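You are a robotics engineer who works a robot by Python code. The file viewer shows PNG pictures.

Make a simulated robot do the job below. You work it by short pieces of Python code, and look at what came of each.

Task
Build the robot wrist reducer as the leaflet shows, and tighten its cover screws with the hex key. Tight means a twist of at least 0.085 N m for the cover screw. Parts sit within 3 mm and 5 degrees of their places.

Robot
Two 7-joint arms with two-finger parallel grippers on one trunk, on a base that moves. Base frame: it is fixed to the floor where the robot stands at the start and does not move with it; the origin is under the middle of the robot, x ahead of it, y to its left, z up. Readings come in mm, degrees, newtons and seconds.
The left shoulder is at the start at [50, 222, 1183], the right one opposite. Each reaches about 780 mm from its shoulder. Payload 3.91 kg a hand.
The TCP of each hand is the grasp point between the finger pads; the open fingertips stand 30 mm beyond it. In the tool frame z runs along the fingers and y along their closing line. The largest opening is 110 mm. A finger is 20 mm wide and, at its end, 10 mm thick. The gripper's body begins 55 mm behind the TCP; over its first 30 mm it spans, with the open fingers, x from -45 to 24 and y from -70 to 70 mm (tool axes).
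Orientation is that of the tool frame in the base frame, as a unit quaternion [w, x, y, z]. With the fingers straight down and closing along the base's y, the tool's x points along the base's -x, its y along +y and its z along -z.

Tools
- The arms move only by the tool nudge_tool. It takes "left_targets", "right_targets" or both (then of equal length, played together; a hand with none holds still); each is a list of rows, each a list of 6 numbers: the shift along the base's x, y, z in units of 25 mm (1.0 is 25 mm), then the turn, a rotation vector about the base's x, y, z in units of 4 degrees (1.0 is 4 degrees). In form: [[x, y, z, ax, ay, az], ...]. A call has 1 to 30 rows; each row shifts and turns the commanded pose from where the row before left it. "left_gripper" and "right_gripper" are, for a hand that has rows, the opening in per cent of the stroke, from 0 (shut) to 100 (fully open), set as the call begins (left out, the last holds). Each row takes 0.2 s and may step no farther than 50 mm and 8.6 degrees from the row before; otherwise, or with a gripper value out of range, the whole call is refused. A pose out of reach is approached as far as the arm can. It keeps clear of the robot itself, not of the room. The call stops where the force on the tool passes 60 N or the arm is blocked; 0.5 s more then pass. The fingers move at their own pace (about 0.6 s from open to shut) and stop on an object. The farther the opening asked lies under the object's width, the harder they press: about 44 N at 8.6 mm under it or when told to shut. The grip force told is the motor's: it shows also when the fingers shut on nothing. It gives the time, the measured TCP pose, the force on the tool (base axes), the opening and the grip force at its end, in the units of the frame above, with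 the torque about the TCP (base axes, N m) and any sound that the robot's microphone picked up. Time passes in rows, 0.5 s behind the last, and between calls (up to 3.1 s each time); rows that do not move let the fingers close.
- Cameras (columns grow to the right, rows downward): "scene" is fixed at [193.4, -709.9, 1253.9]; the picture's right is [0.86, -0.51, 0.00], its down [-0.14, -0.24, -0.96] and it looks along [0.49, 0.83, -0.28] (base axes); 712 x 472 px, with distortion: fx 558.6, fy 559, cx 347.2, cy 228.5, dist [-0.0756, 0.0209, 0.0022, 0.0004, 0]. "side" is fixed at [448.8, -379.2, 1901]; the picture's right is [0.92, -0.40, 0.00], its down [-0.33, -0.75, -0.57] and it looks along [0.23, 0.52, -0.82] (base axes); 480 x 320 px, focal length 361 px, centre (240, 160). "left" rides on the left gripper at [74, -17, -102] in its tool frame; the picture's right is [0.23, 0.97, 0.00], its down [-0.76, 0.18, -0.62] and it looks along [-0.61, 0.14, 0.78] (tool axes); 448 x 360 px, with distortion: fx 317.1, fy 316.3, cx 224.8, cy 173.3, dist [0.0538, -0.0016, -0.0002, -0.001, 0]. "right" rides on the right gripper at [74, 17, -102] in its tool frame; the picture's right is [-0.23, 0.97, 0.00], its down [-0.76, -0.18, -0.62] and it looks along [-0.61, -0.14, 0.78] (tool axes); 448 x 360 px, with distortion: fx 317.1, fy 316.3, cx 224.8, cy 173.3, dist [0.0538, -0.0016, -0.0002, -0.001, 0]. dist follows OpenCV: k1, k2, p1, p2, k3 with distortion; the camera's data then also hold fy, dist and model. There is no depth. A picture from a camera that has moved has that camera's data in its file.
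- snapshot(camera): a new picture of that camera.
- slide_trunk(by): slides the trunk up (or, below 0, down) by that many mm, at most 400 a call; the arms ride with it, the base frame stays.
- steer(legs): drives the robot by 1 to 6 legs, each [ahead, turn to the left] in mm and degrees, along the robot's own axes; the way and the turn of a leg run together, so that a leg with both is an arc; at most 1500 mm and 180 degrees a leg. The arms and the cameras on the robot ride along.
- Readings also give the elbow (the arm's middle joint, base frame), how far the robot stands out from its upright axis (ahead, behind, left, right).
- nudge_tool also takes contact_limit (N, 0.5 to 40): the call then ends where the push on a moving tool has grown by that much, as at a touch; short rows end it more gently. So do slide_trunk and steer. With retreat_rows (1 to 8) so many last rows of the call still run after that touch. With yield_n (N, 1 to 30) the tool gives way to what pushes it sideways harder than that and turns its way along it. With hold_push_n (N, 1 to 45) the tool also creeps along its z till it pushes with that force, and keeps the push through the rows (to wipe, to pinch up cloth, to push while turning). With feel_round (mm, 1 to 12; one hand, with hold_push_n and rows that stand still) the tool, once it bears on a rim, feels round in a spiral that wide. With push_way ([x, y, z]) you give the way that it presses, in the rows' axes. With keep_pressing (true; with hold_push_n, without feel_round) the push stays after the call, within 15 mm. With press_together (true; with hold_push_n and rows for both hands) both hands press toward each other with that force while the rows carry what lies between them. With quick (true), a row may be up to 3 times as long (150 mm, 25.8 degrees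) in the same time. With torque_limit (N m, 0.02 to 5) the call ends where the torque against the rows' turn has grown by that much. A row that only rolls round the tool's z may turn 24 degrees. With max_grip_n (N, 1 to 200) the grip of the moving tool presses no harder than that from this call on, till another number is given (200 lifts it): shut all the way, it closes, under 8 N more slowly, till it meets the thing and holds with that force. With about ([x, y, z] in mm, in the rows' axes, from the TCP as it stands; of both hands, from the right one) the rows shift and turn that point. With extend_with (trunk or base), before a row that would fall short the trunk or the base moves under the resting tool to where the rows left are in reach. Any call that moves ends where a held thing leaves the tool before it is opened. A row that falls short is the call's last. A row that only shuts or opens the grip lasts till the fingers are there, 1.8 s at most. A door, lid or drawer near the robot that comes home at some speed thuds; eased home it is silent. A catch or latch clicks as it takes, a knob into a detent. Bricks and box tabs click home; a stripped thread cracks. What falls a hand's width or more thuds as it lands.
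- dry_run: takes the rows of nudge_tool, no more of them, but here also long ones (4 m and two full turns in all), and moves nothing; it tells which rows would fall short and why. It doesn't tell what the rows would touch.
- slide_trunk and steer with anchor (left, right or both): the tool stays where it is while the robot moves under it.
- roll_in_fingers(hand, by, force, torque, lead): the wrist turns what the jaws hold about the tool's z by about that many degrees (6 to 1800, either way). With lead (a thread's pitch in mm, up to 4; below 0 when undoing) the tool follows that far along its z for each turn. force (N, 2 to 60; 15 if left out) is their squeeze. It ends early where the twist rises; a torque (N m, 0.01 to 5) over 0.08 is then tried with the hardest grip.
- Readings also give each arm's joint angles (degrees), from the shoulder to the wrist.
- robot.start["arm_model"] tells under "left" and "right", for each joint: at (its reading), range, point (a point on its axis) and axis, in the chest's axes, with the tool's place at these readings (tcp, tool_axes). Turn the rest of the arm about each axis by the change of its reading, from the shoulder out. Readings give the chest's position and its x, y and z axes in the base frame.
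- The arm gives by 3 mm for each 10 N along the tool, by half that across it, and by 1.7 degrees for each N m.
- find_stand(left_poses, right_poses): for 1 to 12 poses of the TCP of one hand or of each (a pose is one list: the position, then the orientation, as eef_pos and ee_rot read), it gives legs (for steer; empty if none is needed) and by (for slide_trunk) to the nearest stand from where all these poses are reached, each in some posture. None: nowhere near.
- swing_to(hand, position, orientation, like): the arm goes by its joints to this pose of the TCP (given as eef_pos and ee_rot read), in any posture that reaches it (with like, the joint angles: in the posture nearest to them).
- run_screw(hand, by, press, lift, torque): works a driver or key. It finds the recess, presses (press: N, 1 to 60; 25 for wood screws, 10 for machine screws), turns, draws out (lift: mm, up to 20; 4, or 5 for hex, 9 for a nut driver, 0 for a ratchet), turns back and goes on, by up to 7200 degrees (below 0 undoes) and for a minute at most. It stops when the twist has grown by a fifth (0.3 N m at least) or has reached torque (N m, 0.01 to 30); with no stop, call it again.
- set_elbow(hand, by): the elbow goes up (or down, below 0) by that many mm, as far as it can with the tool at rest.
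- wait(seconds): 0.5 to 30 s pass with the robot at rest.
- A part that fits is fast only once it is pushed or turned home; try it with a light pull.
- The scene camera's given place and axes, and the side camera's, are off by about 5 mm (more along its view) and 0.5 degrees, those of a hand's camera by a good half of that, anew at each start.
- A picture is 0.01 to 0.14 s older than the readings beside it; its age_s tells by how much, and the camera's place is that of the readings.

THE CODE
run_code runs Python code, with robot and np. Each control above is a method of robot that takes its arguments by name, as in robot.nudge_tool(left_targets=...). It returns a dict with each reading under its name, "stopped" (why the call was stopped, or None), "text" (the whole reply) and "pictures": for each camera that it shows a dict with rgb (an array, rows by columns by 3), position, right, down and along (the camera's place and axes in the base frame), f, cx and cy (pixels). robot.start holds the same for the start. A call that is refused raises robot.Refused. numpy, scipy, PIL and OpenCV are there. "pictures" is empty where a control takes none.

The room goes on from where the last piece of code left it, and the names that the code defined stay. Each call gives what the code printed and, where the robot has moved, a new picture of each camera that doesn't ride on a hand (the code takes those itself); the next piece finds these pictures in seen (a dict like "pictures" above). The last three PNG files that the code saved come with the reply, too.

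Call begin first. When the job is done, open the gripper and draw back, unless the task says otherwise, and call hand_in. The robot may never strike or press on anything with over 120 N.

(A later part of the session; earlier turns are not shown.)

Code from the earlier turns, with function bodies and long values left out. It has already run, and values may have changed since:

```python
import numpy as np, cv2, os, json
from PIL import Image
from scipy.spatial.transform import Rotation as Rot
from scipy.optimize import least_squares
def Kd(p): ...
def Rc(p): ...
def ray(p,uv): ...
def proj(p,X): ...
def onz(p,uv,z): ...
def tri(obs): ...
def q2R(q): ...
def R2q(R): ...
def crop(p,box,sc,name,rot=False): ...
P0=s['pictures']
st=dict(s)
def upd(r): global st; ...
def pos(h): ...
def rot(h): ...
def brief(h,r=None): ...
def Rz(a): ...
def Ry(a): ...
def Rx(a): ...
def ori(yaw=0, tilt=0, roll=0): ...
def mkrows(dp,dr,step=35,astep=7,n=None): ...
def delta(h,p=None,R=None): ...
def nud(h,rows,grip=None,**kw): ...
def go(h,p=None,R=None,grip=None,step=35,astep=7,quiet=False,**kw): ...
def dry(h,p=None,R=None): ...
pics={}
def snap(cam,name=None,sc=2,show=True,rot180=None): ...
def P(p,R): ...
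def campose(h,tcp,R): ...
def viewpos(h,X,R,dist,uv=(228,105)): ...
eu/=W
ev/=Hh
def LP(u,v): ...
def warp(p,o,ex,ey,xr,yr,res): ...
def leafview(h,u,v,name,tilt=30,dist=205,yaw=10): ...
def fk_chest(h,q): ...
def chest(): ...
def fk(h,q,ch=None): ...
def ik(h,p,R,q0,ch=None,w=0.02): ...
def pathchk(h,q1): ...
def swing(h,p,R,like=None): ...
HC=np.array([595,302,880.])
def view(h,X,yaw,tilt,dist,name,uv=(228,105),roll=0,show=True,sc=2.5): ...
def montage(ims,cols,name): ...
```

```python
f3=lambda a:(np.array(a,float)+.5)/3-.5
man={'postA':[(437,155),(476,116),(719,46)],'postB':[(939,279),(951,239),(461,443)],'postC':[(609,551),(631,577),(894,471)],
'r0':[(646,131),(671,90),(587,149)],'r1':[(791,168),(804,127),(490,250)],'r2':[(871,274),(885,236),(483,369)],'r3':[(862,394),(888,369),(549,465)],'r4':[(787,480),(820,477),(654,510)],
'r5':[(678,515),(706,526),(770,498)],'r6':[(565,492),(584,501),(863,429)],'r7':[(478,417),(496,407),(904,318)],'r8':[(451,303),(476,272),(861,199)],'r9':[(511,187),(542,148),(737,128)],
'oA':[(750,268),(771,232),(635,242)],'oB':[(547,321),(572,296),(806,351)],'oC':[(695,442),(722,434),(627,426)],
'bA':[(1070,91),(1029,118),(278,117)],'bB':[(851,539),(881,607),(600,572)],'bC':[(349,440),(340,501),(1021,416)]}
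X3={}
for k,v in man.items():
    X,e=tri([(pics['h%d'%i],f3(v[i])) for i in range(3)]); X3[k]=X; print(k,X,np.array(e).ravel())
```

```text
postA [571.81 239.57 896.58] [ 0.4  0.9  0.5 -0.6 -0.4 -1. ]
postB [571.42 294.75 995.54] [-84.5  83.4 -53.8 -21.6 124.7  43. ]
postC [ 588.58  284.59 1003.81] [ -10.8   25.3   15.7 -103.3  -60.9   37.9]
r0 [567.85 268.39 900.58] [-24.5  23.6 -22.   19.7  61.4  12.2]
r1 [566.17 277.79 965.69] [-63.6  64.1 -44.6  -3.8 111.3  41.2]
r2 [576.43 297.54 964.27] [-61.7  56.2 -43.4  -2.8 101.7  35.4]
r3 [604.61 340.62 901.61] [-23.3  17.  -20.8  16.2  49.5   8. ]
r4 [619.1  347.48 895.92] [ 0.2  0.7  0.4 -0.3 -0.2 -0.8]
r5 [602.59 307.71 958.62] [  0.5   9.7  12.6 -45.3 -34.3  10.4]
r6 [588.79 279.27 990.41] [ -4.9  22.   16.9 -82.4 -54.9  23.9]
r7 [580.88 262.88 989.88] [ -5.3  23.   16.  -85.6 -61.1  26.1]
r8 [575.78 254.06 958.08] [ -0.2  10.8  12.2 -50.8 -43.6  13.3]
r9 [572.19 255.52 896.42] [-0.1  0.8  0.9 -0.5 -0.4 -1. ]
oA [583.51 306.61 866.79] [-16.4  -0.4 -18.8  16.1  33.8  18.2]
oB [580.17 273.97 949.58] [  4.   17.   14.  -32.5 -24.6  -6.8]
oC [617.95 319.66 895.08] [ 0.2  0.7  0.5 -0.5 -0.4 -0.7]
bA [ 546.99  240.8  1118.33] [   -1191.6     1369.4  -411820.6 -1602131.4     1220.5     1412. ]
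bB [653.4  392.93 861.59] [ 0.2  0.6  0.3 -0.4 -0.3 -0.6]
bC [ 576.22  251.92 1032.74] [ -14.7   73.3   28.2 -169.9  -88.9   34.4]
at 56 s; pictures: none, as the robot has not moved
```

```python
for a,b in [('postB','postC'),('r0','r8'),('r1','r7'),('r2','r6'),('r3','r5'),('oA','oB'),('bA','bC')]:
    man[a][2],man[b][2]=man[b][2],man[a][2]
for k,v in man.items():
    X,e=tri([(pics['h%d'%i],f3(v[i])) for i in range(3)]); X3[k]=X
def centroid(p,uv,rad,dark):
    g=cv2.cvtColor(p['rgb'],cv2.COLOR_RGB2GRAY).astype(np.float32); S=6
    uv=np.array(uv,float)
    for it in range(4):
        n=int(rad*S)
        xs=uv[0]+np.arange(-n,n+1)/S; ys=uv[1]+np.arange(-n,n+1)/S
        U,V=np.meshgrid(xs,ys); w=cv2.remap(g,U.astype(np.float32),V.astype(np.float32),cv2.INTER_CUBIC)
        rr=np.hypot(U-uv[0],V-uv[1]); m=rr<=rad
        if dark: w=-w
        hi=np.percentile(w[rr<rad*.45],70); lo=np.percentile(w[m&(rr>rad*.85)],70)
        b=(w>(hi+lo)/2)&m
        if b.sum()<10 or hi-lo<12: return None
        n_,lab=cv2.connectedComponents(b.astype(np.uint8)); l=np.bincount(lab[b&(rr<rad*.5)],minlength=2)[1:].argmax()+1; b=lab==l
        uv=np.array([U[b].mean(),V[b].mean()])
    return uv
def visible(uv,h='left'):
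    u,v=uv
    if h=='right': u=447-u
    if u<6 or u>441 or v<6 or v>195+u*0.14: return False
    if u<108 and v>74: return False
    if u>318 and v>130 and u<330+ (v-130)*1.2+30: return False
    return True
def getobs(names,h):
    obs=[]
    for n in names:
        p=pics[n]
        for k,X in X3.items():
            uv=proj(p,X)
            if not visible(uv,h): continue
            z=(X-p['position'])@p['along']; rad={'p':5.2,'r':5.2,'o':4.2,'b':8}[k[0]]*317/z
            c=centroid(p,uv,rad,k[0] in'pb')
            if c is not None and np.linalg.norm(c-uv)<4: obs.append((n,k,c))
    return obs
def corr(p,x):
    q=dict(p); M=Rc(p); q['position']=p['position']+M.T@x[:3]
    q['right'],q['down'],q['along']=Rot.from_rotvec(np.radians(x[3:6])).as_matrix()@M; return q
HN=['h%d'%i for i in range(11)]
obs=getobs(HN,'left'); keys=list(X3); print(len(obs))
def BA(obs,names,mode,free):
    def base(n):
        p=pics[n]; return p if mode=='pic' else campose(p['cam'],p['tcp'],p['R'])
    B={n:base(n) for n in names}; idx={n:[i for i,o in enumerate(obs) if o[0]==n] for n in names}
    ki=np.array([keys.index(o[1]) for o in obs]); U=np.array([o[2] for o in obs]); nk=len(keys)
    def f(x):
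        X=x[6:6+3*nk].reshape(-1,3); res=[]
        for j,n in enumerate(names):
            q=corr(B[n],x[:6])
            if free: q=corr(q,x[6+3*nk+6*j:][:6])
            res.append((proj(q,X[ki[idx[n]]])-U[idx[n]]).ravel()/0.25)
        res.append(x[:6]/np.array([3,3,3,.4,.4,.4]))
        if free: res.append((x[6+3*nk:].reshape(-1,6)/np.array([.5,.5,.5,.15,.15,.15])).ravel())
        return np.concatenate(res)
    x0=np.r_[np.zeros(6),np.array([X3[k] for k in keys]).ravel(),np.zeros(6*len(names) if free else 0)]
    r=least_squares(f,x0,loss='soft_l1'); e=r.fun[:2*len(obs)]*.25
    print(mode,free,'rms',e.std(),'med',np.median(abs(e)),'he',r.x[:6]); return r
ra=BA(obs,HN,'pic',False); rb=BA(obs,HN,'tcp',False); rc=BA(obs,HN,'pic',True); print(rc.x[6+3*len(keys):].reshape(-1,6))
```

```text
171
pic False rms 0.7689121748479013 med 0.37914692298758723 he [-1.79  2.83 -4.66 -0.82 -0.52  0.17]
tcp False rms 0.7030950265128557 med 0.36009411947496517 he [ 0.24 -0.97 -4.88  0.11  0.05  0.22]
pic True rms 0.15997536328595208 med 0.060631091276952986 he [ 1.   -1.6   1.23 -0.11  0.09  0.08]
[[-0.3   0.31 -0.51  0.1   0.    0.01]
 [-0.02  0.28  0.16 -0.11 -0.   -0.07]
 [ 0.25  0.08  0.07  0.05 -0.02 -0.15]
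 [-0.11  0.28  0.44  0.07 -0.07 -0.04]
 [-0.11  0.   -0.11 -0.    0.11 -0.02]
 [ 0.02 -0.12 -0.72 -0.09 -0.03  0.05]
 [ 0.11 -0.42 -0.32  0.02  0.13  0.11]
 [-0.28 -0.67  1.03 -0.03 -0.03  0.09]
 [-0.25  0.56 -0.    0.09  0.13  0.05]
 [ 0.27 -0.16 -0.14 -0.21 -0.18 -0.03]
 [ 0.63 -0.28  0.41 -0.   -0.02 -0.02]]
at 56 s; pictures: none, as the robot has not moved
```

```python
rd=BA(obs,HN,'tcp',True); print(rd.x[6+3*len(keys):].reshape(-1,6))
for r_ in (rc,rd):
    X=r_.x[6:6+3*len(keys)].reshape(-1,3); D=dict(zip(keys,X))
    c=np.mean([D['r%d'%i] for i in range(10)],0); print('centre',c)
    for k in keys:
        d=D[k]-c; print(k,D[k],'r %.2f ang %.2f'%(np.hypot(*d[:2]),np.degrees(np.arctan2(d[1],d[0]))))
```

```text
tcp True rms 0.16224856673910962 med 0.05848794223831 he [ 0.22 -0.46 -1.32 -0.09  0.    0.19]
[[-0.13 -0.23  0.65 -0.07 -0.02 -0.01]
 [-0.23  0.42 -0.16 -0.07  0.04  0.08]
 [ 0.28  0.13 -0.24  0.11  0.03 -0.05]
 [-0.41 -0.07  0.08 -0.01  0.03 -0.04]
 [ 0.14  0.23  0.04  0.07 -0.06 -0.03]
 [-0.12 -0.14 -0.51 -0.15  0.05 -0.04]
 [ 0.64 -0.16  0.22  0.07  0.07  0.1 ]
 [-0.23  0.47 -0.57  0.16 -0.04 -0.02]
 [ 0.54 -0.16  0.04  0.02 -0.14 -0.01]
 [-0.07  0.15  0.2  -0.03  0.01  0.02]
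 [-0.08 -0.94  0.11 -0.09  0.01  0.05]]
centre [593.84 300.91 896.15]
postA [570.46 239.56 896.07] r 65.66 ang -110.86
postB [552.55 352.24 896.09] r 65.87 ang 128.82
postC [659.09 311.38 896.01] r 66.08 ang 9.12
r0 [548.19 277.64 896.06] r 51.24 ang -152.99
r1 [543.21 308.87 895.99] r 51.26 ang 171.07
r2 [557.65 337.02 896.11] r 51.12 ang 135.08
r3 [585.76 351.41 896.44] r 51.14 ang 99.10
r4 [617.16 346.61 896.18] r 51.30 ang 62.97
r5 [639.59 324.31 896.  ] r 51.38 ang 27.08
r6 [644.51 292.89 896.1 ] r 51.30 ang -8.99
r7 [630.03 264.72 896.15] r 51.19 ang -45.00
r8 [601.75 250.31 896.23] r 51.21 ang -81.12
r9 [570.59 255.35 896.27] r 51.15 ang -117.04
oA [567.2  311.13 895.19] r 28.53 ang 159.01
oB [598.34 272.71 895.18] r 28.56 ang -80.95
oC [616.12 319.   895.14] r 28.69 ang 39.07
bA [511.85 370.39 860.82] r 107.47 ang 139.73
bB [651.44 391.96 860.93] r 107.73 ang 57.68
bC [676.73 232.73 861.3 ] r 107.33 ang -39.44
centre [594.36 299.93 895.95]
postA [571.15 238.2  895.8 ] r 65.95 ang -110.61
postB [552.65 351.31 895.84] r 66.17 ang 129.07
postC [659.84 310.74 895.94] r 66.36 ang 9.37
r0 [548.6  276.34 895.77] r 51.48 ang -152.73
r1 [543.46 307.71 895.69] r 51.48 ang 171.32
r2 [557.84 336.04 895.86] r 51.35 ang 135.32
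r3 [586.01 350.62 896.26] r 51.37 ang 99.35
r4 [617.57 345.94 896.04] r 51.53 ang 63.23
r5 [640.2  323.64 895.89] r 51.60 ang 27.34
r6 [645.28 292.1  895.98] r 51.52 ang -8.74
r7 [630.88 263.74 896.  ] r 51.42 ang -44.75
r8 [602.53 249.14 896.02] r 51.44 ang -80.86
r9 [571.21 254.07 896.  ] r 51.38 ang -116.78
oA [567.56 310.08 894.94] r 28.66 ang 159.26
oB [599.   271.63 894.96] r 28.68 ang -80.68
oC [616.65 318.2  894.98] r 28.82 ang 39.34
bA [511.75 369.35 860.41] r 107.90 ang 139.96
bB [651.82 391.62 860.79] r 108.21 ang 57.92
bC [677.93 231.84 861.11] r 107.80 ang -39.17
at 56 s; pictures: none, as the robot has not moved
```

```python
C=np.array([594.1,300.4]); TH0=9.25
def pol(r,a,z): return np.array([C[0]+r*np.cos(np.radians(a)),C[1]+r*np.sin(np.radians(a)),z])
X=(rc.x+0)[6:6+3*len(keys)].reshape(-1,3)*.5+rd.x[6:6+3*len(keys)].reshape(-1,3)*.5; X3=dict(zip(keys,X))
for i in range(10): X3['r%d'%i]=pol(51.35,TH0-162-36*i,896.05)
X3['postA']=pol(66.05,TH0-120,895.95);X3['postB']=pol(66.05,TH0+120,895.95);X3['postC']=pol(66.05,TH0,895.95)
X3['oA']=pol(28.65,TH0+150,895.05);X3['oB']=pol(28.65,TH0-90,895.05);X3['oC']=pol(28.65,TH0+30,895.05)
HE={'left':{'pic':rc.x[:6].copy(),'tcp':rd.x[:6].copy()},'right':{'pic':np.zeros(6),'tcp':np.zeros(6)}}
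def avgpose(a,b):
    q=dict(a); q['position']=(a['position']+b['position'])/2
    q['right'],q['down'],q['along']=Rot.from_matrix([Rc(a),Rc(b)]).mean().as_matrix(); return q
def calp(p):
    h=p['cam']; return avgpose(corr(p,HE[h]['pic']),corr(campose(h,p['tcp'],p['R']),HE[h]['tcp']))
def pnp(p,use=None,verbose=True,prior=1.0):
    q=calp(p); h=p['cam']
    for it in range(2):
        ob=[]
        for k,X in X3.items():
            if use is not None and k not in use and k[0] not in use: continue
            uv=proj(q,X)
            if not (4<uv[0]<443 and 4<uv[1]<250): continue
            z=(X-q['position'])@q['along']; rad={'p':5.2,'r':5.2,'o':4.2,'b':8}[k[0]]*317/z
            c=centroid(q,uv,rad,k[0] in'pb')
            if c is not None and np.linalg.norm(c-uv)<(4.5 if it==0 else 1.0): ob.append((k,X,c))
        if len(ob)<3: print('pnp: too few',len(ob)); return q
        Xs=np.array([o[1] for o in ob]);U=np.array([o[2] for o in ob]); q0=calp(p)
        f=lambda x:np.r_[(proj(corr(q0,x),Xs)-U).ravel()/.15,x/np.array([1,1,1,.2,.2,.2])/prior]
        r=least_squares(f,np.zeros(6),loss='cauchy'); r=least_squares(f,r.x,loss='cauchy'); q=corr(q0,r.x)
    if verbose: print('pnp n',len(ob),'med %.2f'%np.median(abs(r.fun[:-6])*.15),'corr',r.x,'dworld',q['position']-q0['position'])
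    q['ob']=ob
    return q
def top(p,c,z,half=20,res=12):
    # picture: up = +x, left = +y (as the robot sees it)
    return warp(p,np.array([c[0],c[1],z]),np.array([0,-1.,0]),np.array([-1.,0,0]),(-half,half),(-half,half),res)
def cross(im,res,radii=(),col=(255,0,0)):
    im=im.copy(); n=im.shape[0]//2
    cv2.line(im,(n-8,n),(n+8,n),col,1);cv2.line(im,(n,n-8),(n,n+8),col,1)
    for r in radii: cv2.circle(im,(n,n),int(round(r*res)),col,1,cv2.LINE_AA)
    return im
Q={n:pnp(pics[n]) for n in HN}
montage([cross(top(Q[n],C,929,14,12),12,(7,)) for n in HN],4,'m.png')
montage([cross(top(Q[n],C,876,85,3),3,(38,73)) for n in ('h0','h1','h3','h6','h7','h9')],3,'m2.png')
```

```text
pnp n 18 med 0.06 corr [-0.37  0.27 -0.11 -0.05 -0.05  0.08] dworld [ 0.28 -0.29  0.25]
pnp n 19 med 0.08 corr [-0.2   0.58  0.04 -0.16 -0.    0.06] dworld [0.61 0.02 0.09]
pnp n 18 med 0.08 corr [ 0.33  0.18 -0.19  0.06 -0.   -0.03] dworld [-0.31  0.12  0.26]
pnp n 18 med 0.08 corr [-0.31  0.04  0.26  0.04 -0.05  0.  ] dworld [ 0.18  0.32 -0.18]
pnp n 17 med 0.05 corr [-0.22  0.23 -1.13  0.03 -0.03  0.03] dworld [0.57 0.06 1.03]
pnp n 18 med 0.07 corr [-0.47  0.29 -1.29 -0.22 -0.08  0.01] dworld [0.57 0.08 1.28]
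pnp n 18 med 0.08 corr [ 0.03 -0.43 -0.39  0.09  0.01  0.11] dworld [-0.23 -0.52 -0.11]
pnp n 17 med 0.10 corr [-0.7   0.15  0.13  0.01 -0.12  0.04] dworld [ 0.44 -0.57  0.11]
pnp n 17 med 0.08 corr [0.34 0.18 0.02 0.05 0.04 0.18] dworld [0.2  0.32 0.1 ]
pnp n 19 med 0.07 corr [ 0.15  0.34  0.09 -0.2  -0.09  0.06] dworld [0.26 0.26 0.09]
pnp n 19 med 0.09 corr [ 0.22 -0.28  0.32 -0.15 -0.02  0.09] dworld [-0.21  0.23 -0.36]
at 56 s; pictures: m.png, m2.png
```

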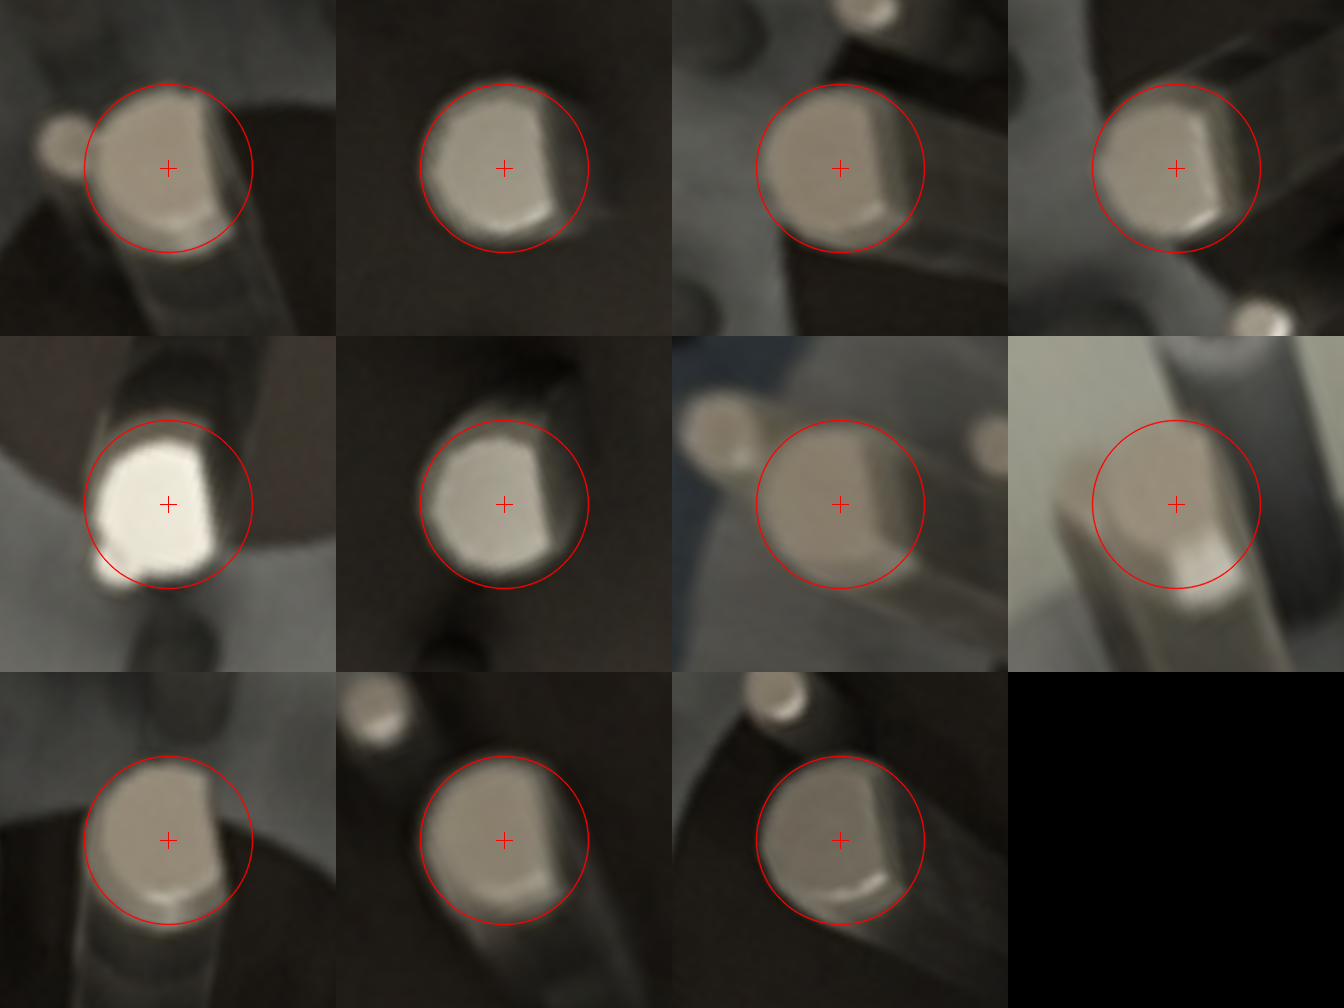

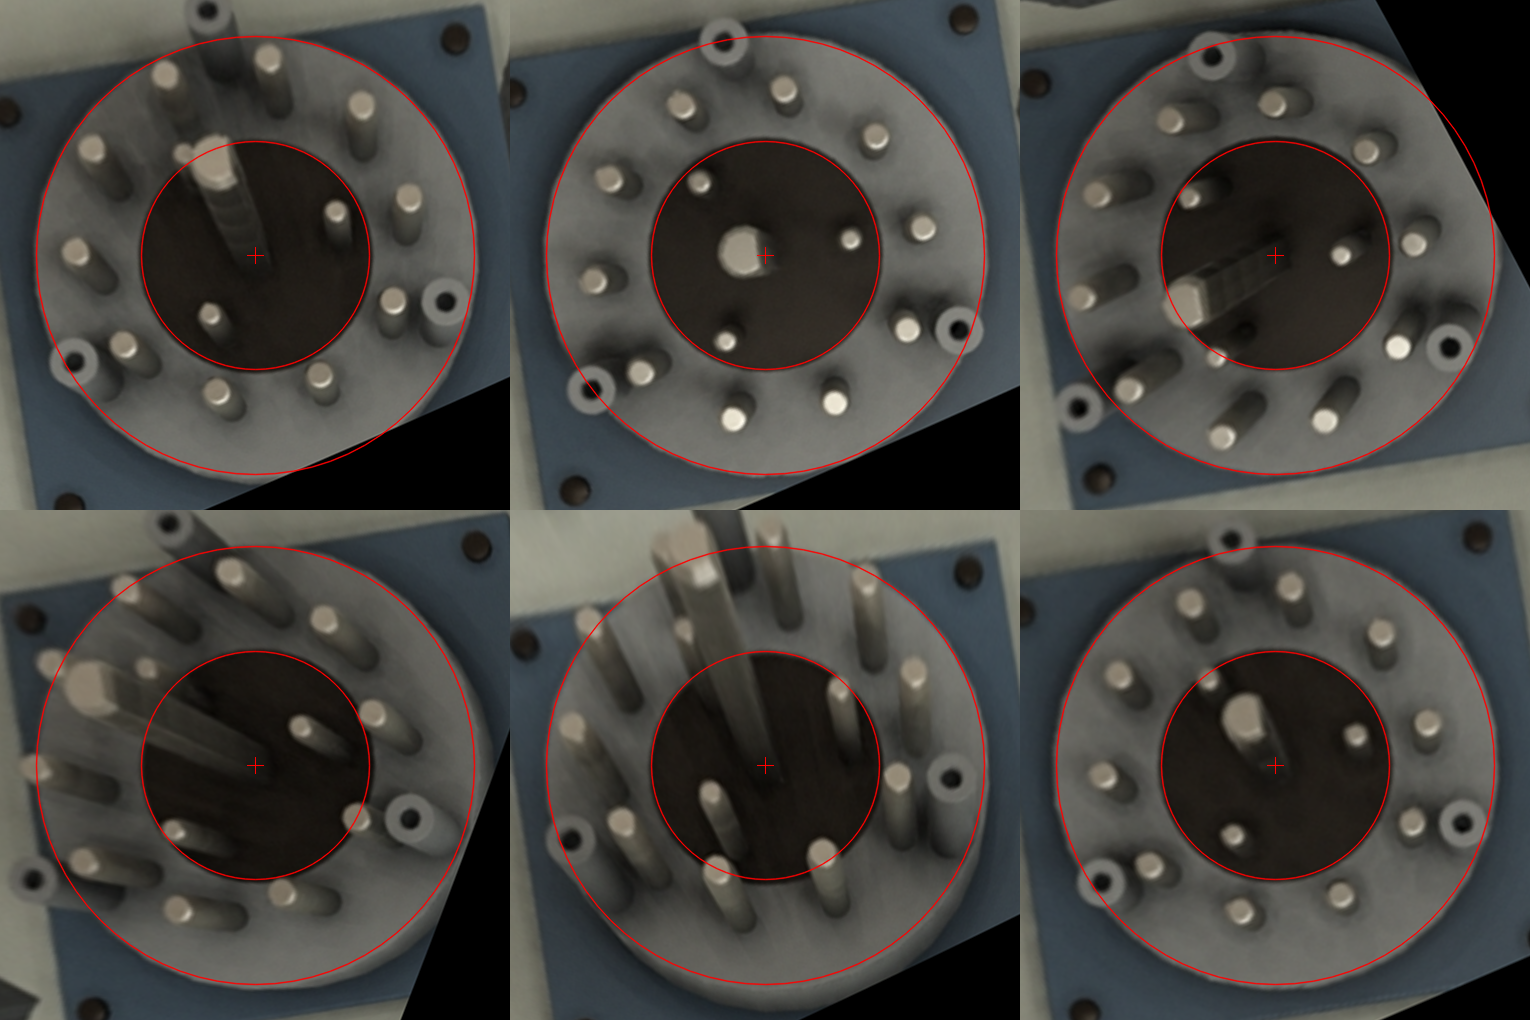

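```python
go('left',[520,200,1020],ori(10,0))
G=np.array([497,73,860.])
view('left',G,10,-20,200,'g0',show=False)
view('left',G,10,5,190,'g1',show=False)
view('left',G,-20,0,190,'g2',show=False)
montage([cross(top(calp(pics[n]),G,860,25,9),9,(14,)) for n in ('g0','g1','g2')],3,'m.png')
crop(pics['g0'],(0,0,448,260),3,'a.png')
```

```text
left t 57.1 p [ 519.   196.8 1020.5] z [0.002, 0.0, -1.0] yaw 9.9 F [0.9, 1.1, -0.5] T [-0.01, 0.0, 0.0] w 110.1 g 0.0 stop None
left t 58.6 p [516.   69.2 936.5] z [-0.339, -0.06, -0.939] yaw 10.1 F [0.0, -0.1, -0.9] T [0.01, 0.01, -0.02] w 110.1 g 0.0 stop None
g0 cam in tool [  75.33  -16.58 -102.32] [88.8, 0.1, -101.6, 77.6, -69.1, 83.5, -105.9]
left t 60.4 p [481.8  68.7 924.9] z [0.083, 0.011, -0.996] yaw 10.1 F [-0.1, -0.8, -0.3] T [-0.02, 0.0, 0.0] w 110.1 g 0.1 stop None
g1 cam in tool [  73.83  -16.57 -104.15] [98.5, 0.6, -109.8, 103.6, -91.0, 69.7, -77.8]
left t 62.4 p [489.   72.5 930.3] z [-0.001, -0.004, -1.0] yaw -20.3 F [0.1, 0.1, -0.3] T [0.01, 0.01, -0.02] w 110.1 g 0.0 stop None
g2 cam in tool [  74.25  -16.06 -102.29] [96.7, 2.3, -107.7, 99.8, -86.1, 71.7, -114.7]
at 63 s; pictures: scene, side, m.png, a.png
```

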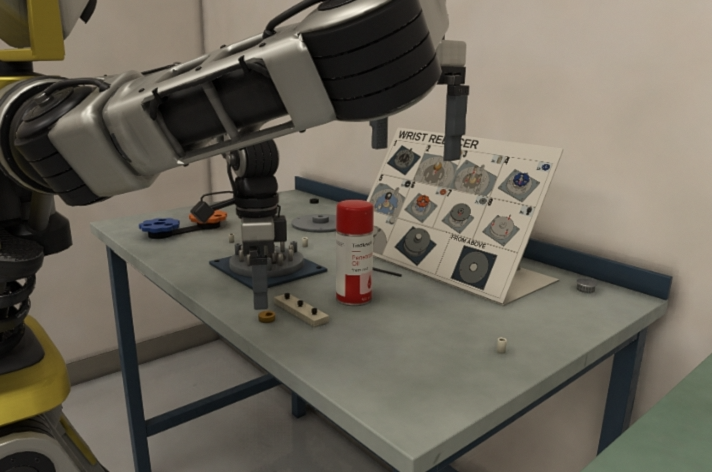

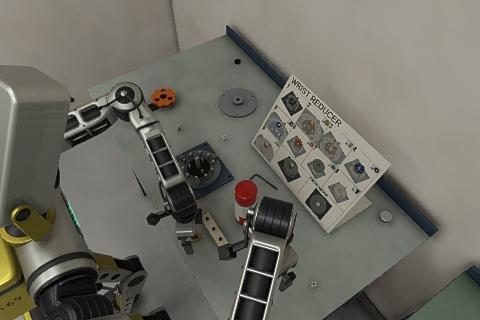

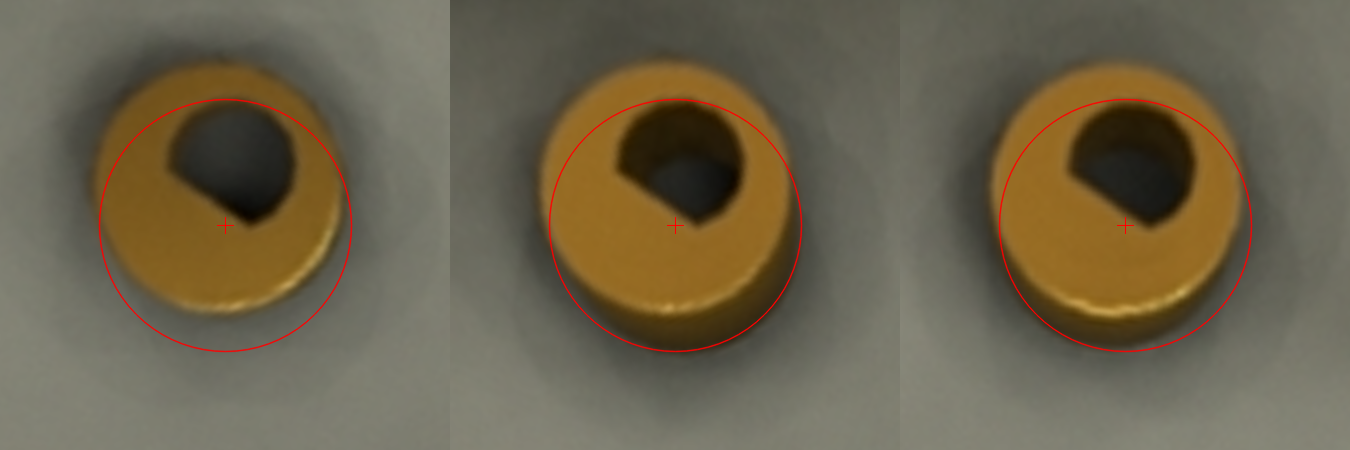

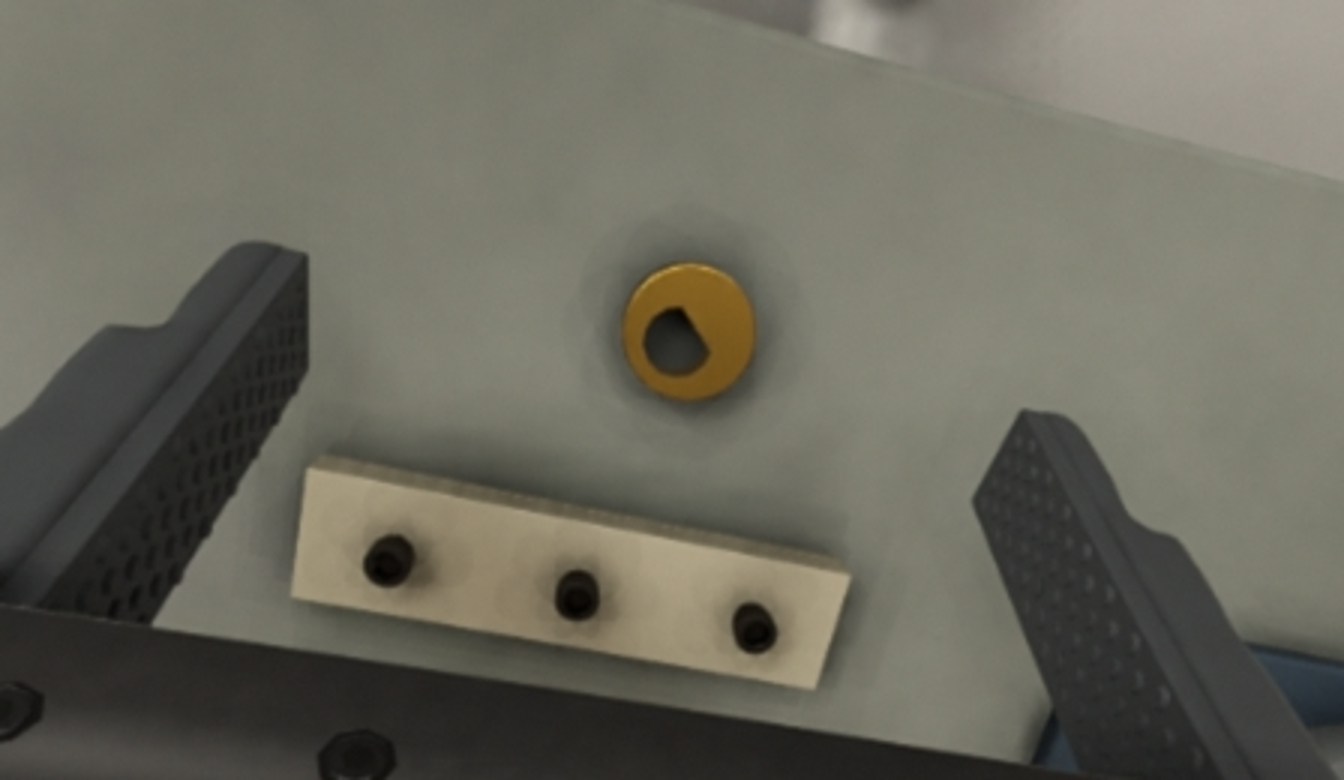

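```python
def samp(p,X):
    uv=proj(p,X.reshape(-1,3)).astype(np.float32).reshape(X.shape[:-1]+(2,))
    return cv2.remap(p['rgb'].astype(np.float32),uv[...,0],uv[...,1],cv2.INTER_CUBIC)
def edges(p,pts,nrm,fun,w=2.0,sign=0):
    # pts,nrm : N x 3 ; returns offset of the strongest edge along the normal and its strength
    t=np.linspace(-w,w,41); V=fun(samp(p,pts[:,None,:]+t[None,:,None]*nrm[:,None,:]))
    g=np.gradient(cv2.GaussianBlur(V,(7,1),1.5),axis=1)
    g=abs(g) if sign==0 else g*sign
    i=np.clip(g.argmax(1),1,39); a,b,c=g[np.arange(len(g)),i-1],g[np.arange(len(g)),i],g[np.arange(len(g)),i+1]
    d=np.clip(0.5*(a-c)/(a-2*b+c-1e-9),-1,1)
    return t[i]+d*(t[1]-t[0]), b
gray=lambda V:V.mean(-1)
def fitcircle(p,c,r,z,fun=gray,sign=0,w=2.0,angs=None,fixr=False,ex=np.array([1.,0,0]),ey=np.array([0,1.,0]),it=3):
    c=np.array(c[:2],float); A=np.radians(np.arange(0,360,4) if angs is None else np.array(angs)); n2=np.c_[np.cos(A),np.sin(A)]; n=np.c_[n2,np.zeros(len(A))]
    for k in range(it):
        pts=np.r_[c,z]+r*n; d,sg=edges(p,pts,n,fun,w if k==0 else min(w,1.2),sign); E=pts[:,:2]+d[:,None]*n2
        f=lambda x:(np.linalg.norm(E-x[:2],axis=1)-(r if fixr else x[2]))
        o=least_squares(f,np.r_[c,r],loss='cauchy',f_scale=.15); c=o.x[:2]
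        if not fixr: r=o.x[2]
    return c,r,np.median(abs(o.fun))
def fitline(p,c,dist,ang,z,half,fun=gray,sign=0,w=1.5):
    for k in range(3):
        n=np.array([np.cos(np.radians(ang)),np.sin(np.radians(ang)),0]);t=np.array([-n[1],n[0],0]);S=np.linspace(-half,half,21)
        pts=np.r_[c[:2],z]+dist*n+S[:,None]*t; d,sg=edges(p,pts,np.tile(n,(21,1)),fun,w,sign)
        a,b=np.polyfit(S,d,1); dist+=b; ang-=np.degrees(np.arctan(a))
    return dist,ang
red=lambda V:V[...,0]-V[...,2]
for n in('g0','g1','g2'):
    q=calp(pics[n])
    co,ro,e=fitcircle(q,(501.3,74),14,860,red,-1,angs=None if n=='g0' else np.arange(-90,90,4))
    ch,rh,e2=fitcircle(q,(503.8,72.3),7.2,860,lambda V:V[...,0],1,w=1.5,angs=np.arange(-155,90,4))
    print(n,co,ro,e,ch,rh,e2,'ecc',np.linalg.norm(co-ch),np.degrees(np.arctan2(*(co-ch)[::-1])),fitline(q,ch,4.7,145.5,860,3.8,lambda V:V[...,0],1))
go('left',[501,74,925],ori(-34.5,0),grip=35)
p=snap('left','f0',show=False)
def toolcam(h):
    return corr(campose(h,np.zeros(3),np.eye(3)),HE[h]['tcp'])
def drawpts(p,uvs,name,box=(130,60,330,230),sc=6,lines=()):
    im=np.array(Image.fromarray(p['rgb']).crop(box).resize(((box[2]-box[0])*sc,(box[3]-box[1])*sc),Image.BICUBIC))
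    cv=lambda uv:((np.array(uv)-box[:2]+.5)*sc-.5)
    for uv in uvs: cv2.circle(im,tuple(cv(uv).round().astype(int).tolist()),3,(255,0,0),1)
    for L in lines: cv2.polylines(im,[(cv(L)*8).round().astype(np.int32)],False,(0,255,0),1,cv2.LINE_AA,3)
    if name: Image.fromarray(im).save(name)
    return im
w=st['left_grip_width']
drawpts(p,[],'a.png',lines=[proj(toolcam('left'),[[10,y,0],[10,y,30],[-10,y,30],[-10,y,0]]) for y in(-w/2,w/2)]);
```

```text
g0 [501.18  73.75] 13.813547566632598 0.17379116592485389 [503.81  72.3 ] 7.160234959371399 0.07154124811859663 ecc 3.004039869487628 151.10410015755565 (np.float64(4.641295330998089), np.float64(145.95824890544264))
g1 [501.14  74.08] 13.775567869235573 0.13971453575084247 [503.84  72.45] 7.016766264242484 0.12404562753536341 ecc 3.158020958200736 148.8950113461683 (np.float64(4.700311676458139), np.float64(145.62012540574287))
g2 [500.62  73.97] 13.979104108999184 0.13971512270658515 [503.56  72.32] 7.0589087133044 0.09888538218174059 ecc 3.369065412901146 150.49493239837 (np.float64(4.656000164347435), np.float64(145.14686729171302))
left t 63.8 p [501.9  73.8 924.6] z [0.004, 0.005, -1.0] yaw -34.2 F [0.1, -0.2, 0.6] T [-0.01, -0.04, 0.01] w 38.6 g 0.0 stop None
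at 64 s; pictures: scene, side, a.png
```

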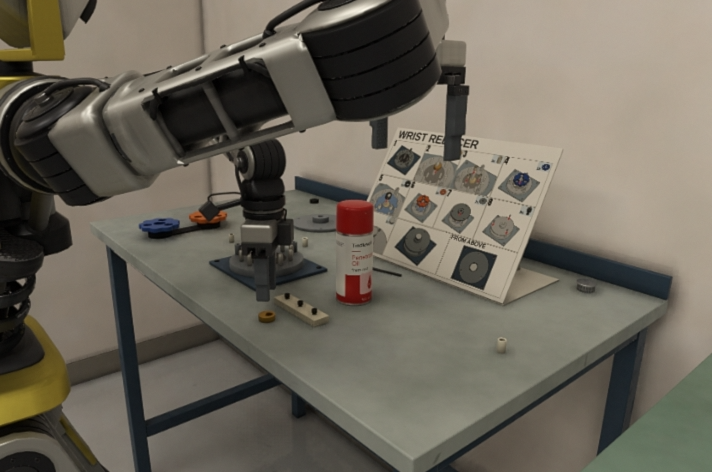

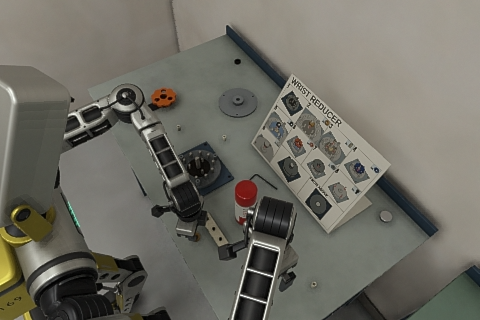

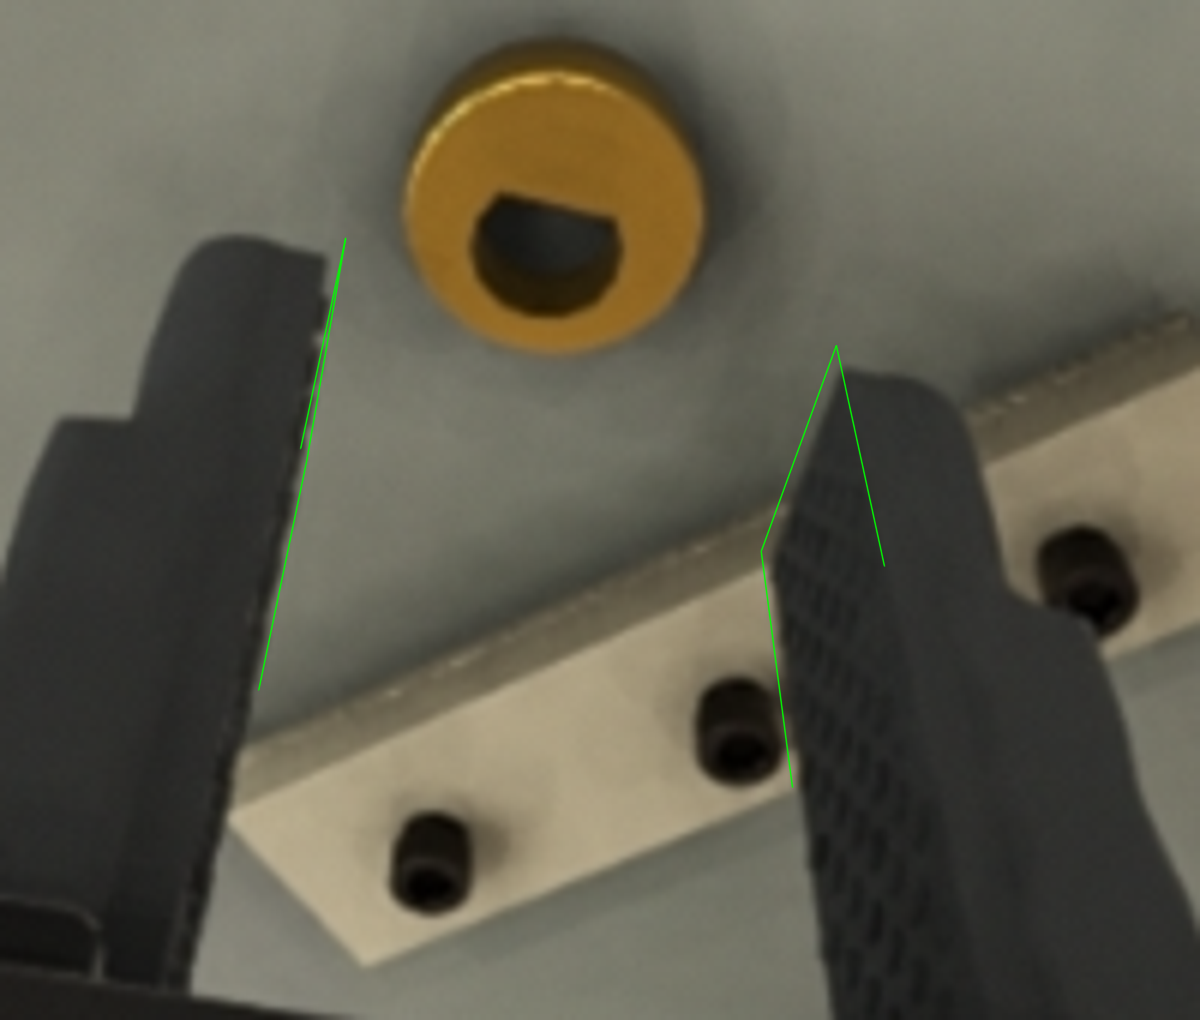

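```python
def mv(h,d,dr=(0,0,0),step=10,astep=5,grip=None,hold=0,quiet=False,**kw):
    rows=mkrows(np.array(d,float),np.array(dr,float),step,astep)+[[0]*6]*hold
    r=nud(h,rows,grip,**kw)
    if not quiet: brief(h)
    return r
go('left',[501,74,888],ori(-34.5,0),step=15)
r=mv('left',(0,0,-12),step=0.6,contact_limit=3); print(r['text'])
```

```text
left t 64.9 p [499.7  73.9 886.7] z [-0.001, -0.004, -1.0] yaw -34.8 F [0.3, -0.4, 0.5] T [-0.01, 0.0, -0.01] w 38.6 g 0.0 stop None
left t 68.6 p [499.3  74.1 880.3] z [-0.001, -0.004, -1.0] yaw -34.8 F [0.2, 0.5, -0.3] T [0.04, 0.03, 0.03] w 38.6 g 0.0 stop stopped in row 16 (left hand): the force on the tool changed by as much as was asked; the commanded pose now lies on the row's line, as far along as the tool got
clock: 68.6
left_eef_pos: [499.3, 74.1, 880.3]
left_ee_rot: [0.0, 0.299, 0.954, -0.002]
left_force: [0.2, 0.5, -0.3]
left_ft_torque: [0.04, 0.03, 0.03]
left_grip_width: 38.6
left_grasp_force: 0.0
left_joint angles: [90.8, 1.0, -111.6, 94.9, -91.0, 68.3, -131.2]
left_elbow: [449.2, 336.0, 1176.8]
right_eef_pos: [602.4, -168.4, 1179.6]
right_ee_rot: [0.002, -0.087, 0.996, 0.001]
right_force: [-0.1, -0.1, 0.6]
right_ft_torque: [-0.02, 0.05, 0.02]
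right_grip_width: 110.2
right_grasp_force: 0.1
right_joint angles: [122.0, 61.2, -95.2, 98.0, -71.1, 110.2, -140.1]
right_elbow: [413.3, -361.4, 1265.0]
left joints allow a turn about the tool's z of: [40.0, -300.0]
trunk travel left (down, up): [-422.0, 61.0]
robot x, y, heading: [144.6, 74.0, 10.3]
stands out: [454.0, 293.0, 293.0, 537.0]
chest position: [144.7, 70.9, 1179.0]
chest axes: [[0.9836, 0.1802, 0.0001], [-0.1802, 0.9836, 0.0], [-0.0001, 0.0, 1.0]]
stopped in row 16 (left hand): the force on the tool changed by as much as was asked; the commanded pose now lies on the row's line, as far along as the tool got
at 69 s; pictures: scene, side
```

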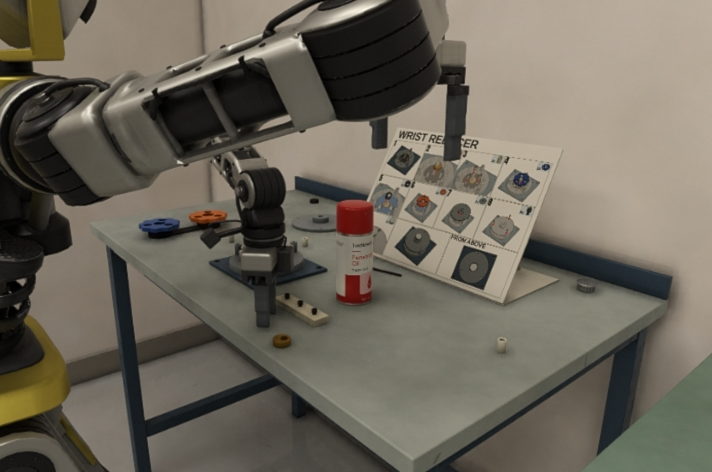

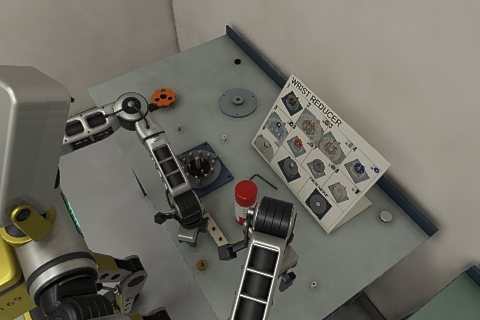

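```python
print(tri([(seen['scene'],(281.5,339)),(seen['side'],(202,264.5))]), tri([(P0['scene'],(266,315)),(P0['side'],(195.5,237))]))
p=snap('left','f1',show=False); crop(p,(0,0,448,260),3,'a.png')
print(calp(p)['position'],p['position'])
crop(seen['scene'],(220,270,340,370),8,'b.png')
mv('left',(0,0,45),step=6);
```

```text
(array([486.95, -15.22, 861.88]), [array([-0.9, -0.1]), array([0.5, 0. ])]) (array([498.16,  72.3 , 862.63]), [array([-1.1, -0.1]), array([0.6, 0. ])])
[427.63 103.46 982.53] [427.4 102.4 984. ]
left t 70.6 p [500.6  73.5 926.1] z [-0.001, -0.004, -1.0] yaw -34.8 F [-0.1, 0.4, 0.3] T [0.02, 0.01, 0.04] w 38.6 g 0.0 stop None
at 71 s; pictures: scene, side, a.png, b.png
```

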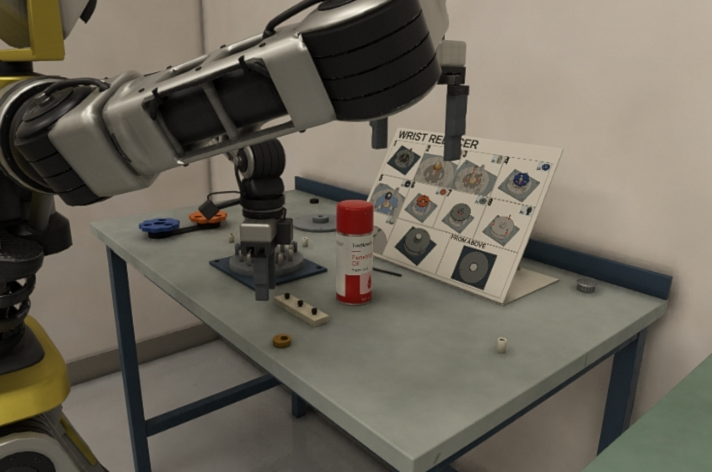

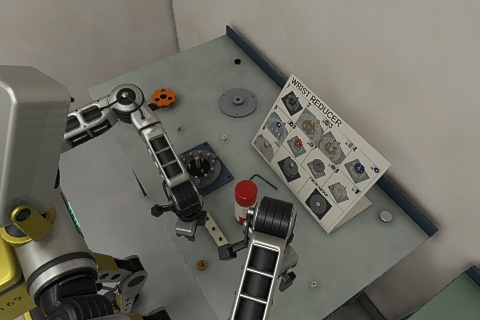

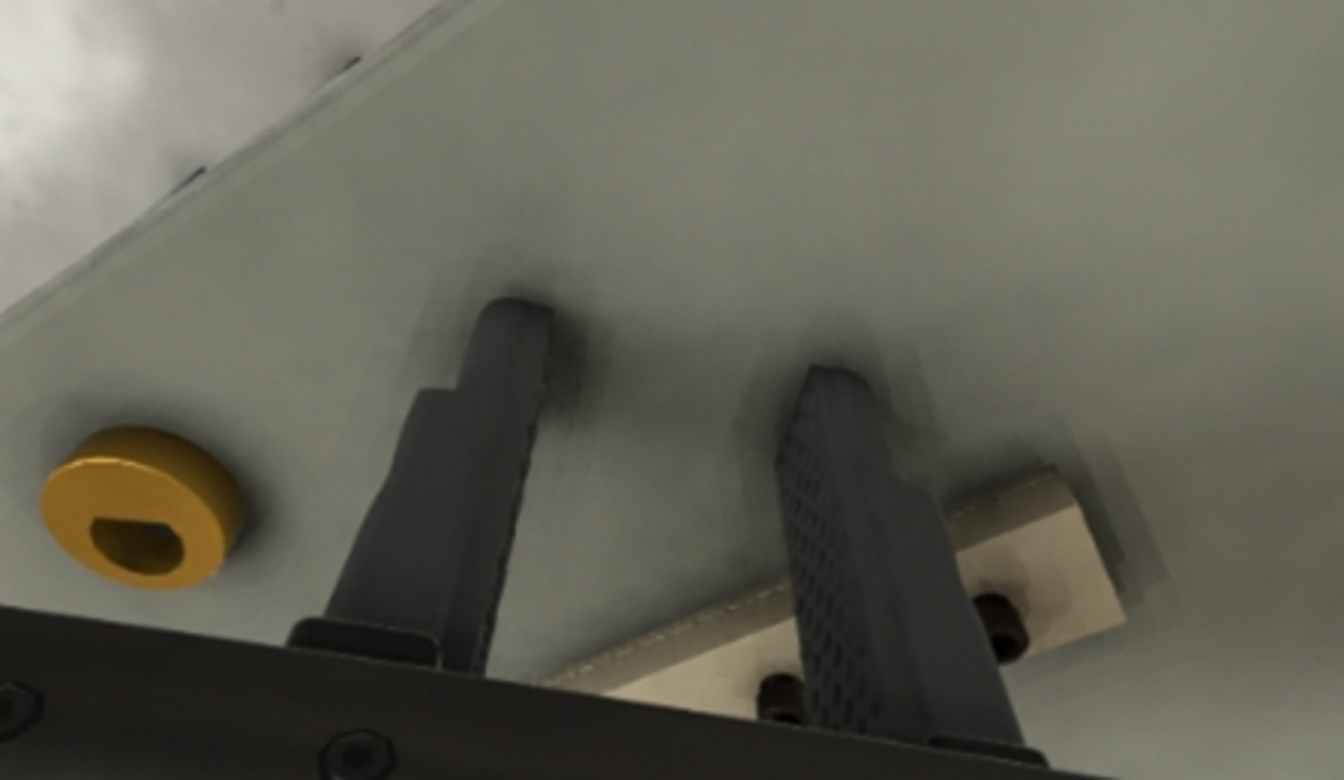

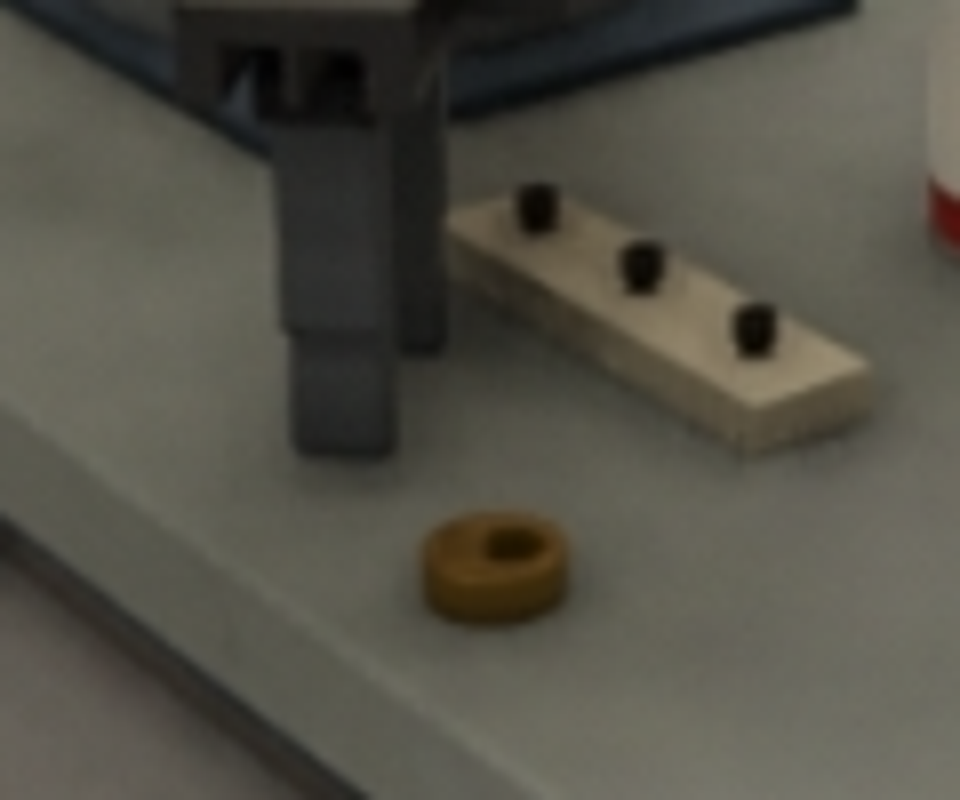

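```python
mv('left',(0,0,60),step=10,hold=3,quiet=True); upd(robot.wait(seconds=1))
def rd_(h): return np.r_[pos(h),fk(h,st[h+'_joint angles'])[0],st['chest position']]
print(rd_('left'))
for d,stp in [(-37,15),(37,15),(-37,37),(37,37),(-37,3),(37,3)]:
    mv('left',(0,0,d),step=stp,quiet=True); a=rd_('left'); t0=st['clock']; upd(robot.wait(seconds=0.5)); b=rd_('left')
    print(d,stp,a,'| settled',b[:3],b[3:]-a[3:],round(st['clock']-t0,1))
```

```text
[ 499.5    74.    984.5   499.13   74.88  984.76  144.8    70.9  1179.  ]
-37 15 [ 498.4    74.5   947.6   498.54   74.77  947.46  144.8    70.9  1179.  ] | settled [498.5  74.6 947.6] [0.4  0.55 0.06 0.   0.   0.  ] 0.5
37 15 [ 500.3    73.6   986.6   498.58   74.49  986.23  144.8    70.9  1179.  ] | settled [500.3  73.7 986.3] [-0.  0. -0.  0.  0.  0.] 0.5
-37 37 [ 498.3    73.6   946.5   498.04   74.68  946.89  144.7    70.9  1179.  ] | settled [498.2  73.6 946.6] [-0.47 -0.53  0.42  0.1   0.    0.  ] 0.5
37 37 [ 499.9    74.    984.1   498.51   73.96  984.46  144.9    70.9  1179.  ] | settled [499.9  74.1 983.6] [-0.32  0.38 -1.    0.    0.    0.  ] 0.5
-37 3 [ 500.1    73.4   948.5   499.62   75.09  948.62  144.8    70.9  1179.  ] | settled [500.1  73.3 948.4] [0. 0. 0. 0. 0. 0.] 0.5
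37 3 [ 500.9    75.3   987.4   498.88   75.14  985.31  144.8    70.9  1179.  ] | settled [501.   75.4 987.1] [ 0.04 -0.33 -0.03  0.    0.    0.  ] 0.5
at 86 s; pictures: scene, side
```

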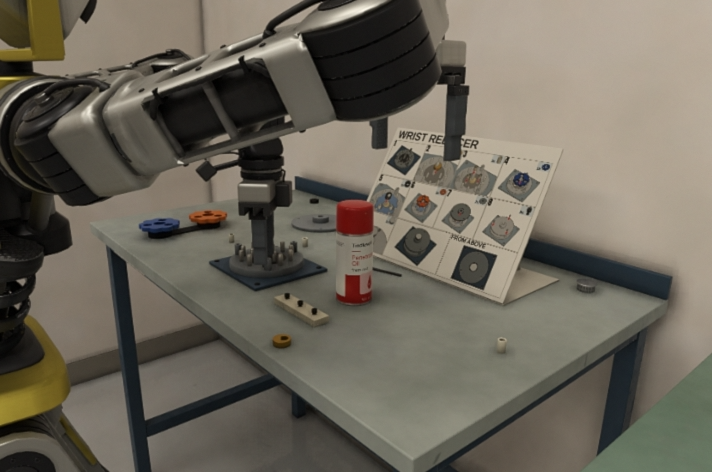

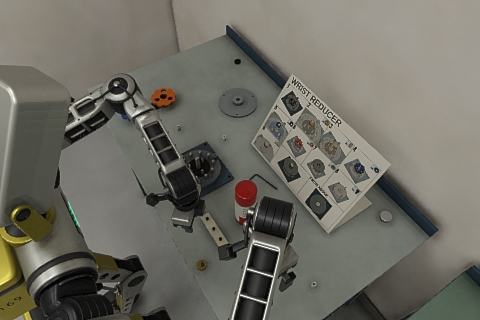

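```python
print(dry('left',[490,-14,960],ori(-30,0)))
go('right',[600,-260,1180],ori(10,0))
go('left',[490,-14,960],ori(-30,0),grip=50,step=20)
go('left',[490,-14,915],ori(-30,0),step=5)
print(st['left_joint angles'],st['left_elbow'],st['chest position'])
upd(robot.wait(seconds=0.5))
def fitcam(q,c0,z,ang0=None,fun=red,sgn=-1,hfun=lambda V:V[...,0],ecc=3.0):
    vd=np.degrees(np.arctan2(*(np.array(c0[:2])-q['position'][:2])[::-1]))
    co,ro,e=fitcircle(q,c0,13.9,z,fun,sgn,w=3,angs=vd+np.arange(-95,96,4),fixr=True)
    return co,ro,e
p=snap('left','g3',show=False); q=calp(p)
Image.fromarray(cross(top(q,(490,-14),860,30,12),12,(14,))).save('a.png')
```

```text
every row is in reach
right t 86.7 p [ 599.9 -260.4 1178.3] z [0.004, 0.004, -1.0] yaw 10.0 F [0.0, -0.2, 0.6] T [0.01, -0.02, -0.02] w 110.2 g 0.0 stop None
left t 88.2 p [489.9 -15.4 958.6] z [0.0, 0.0, -1.0] yaw -30.0 F [0.5, 0.5, 0.3] T [0.0, 0.01, 0.0] w 55.0 g 0.2 stop None
left t 90.4 p [490.2 -13.2 916.3] z [-0.002, -0.001, -1.0] yaw -30.0 F [0.1, 0.4, 1.0] T [0.04, 0.0, 0.03] w 55.0 g 0.0 stop None
[93.5, -14.1, -107.1, 83.6, -84.3, 72.5, -124.1] [448.9, 261.6, 1192.5] [145.7, 71.0, 1178.2]
at 91 s; pictures: scene, side, a.png
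```

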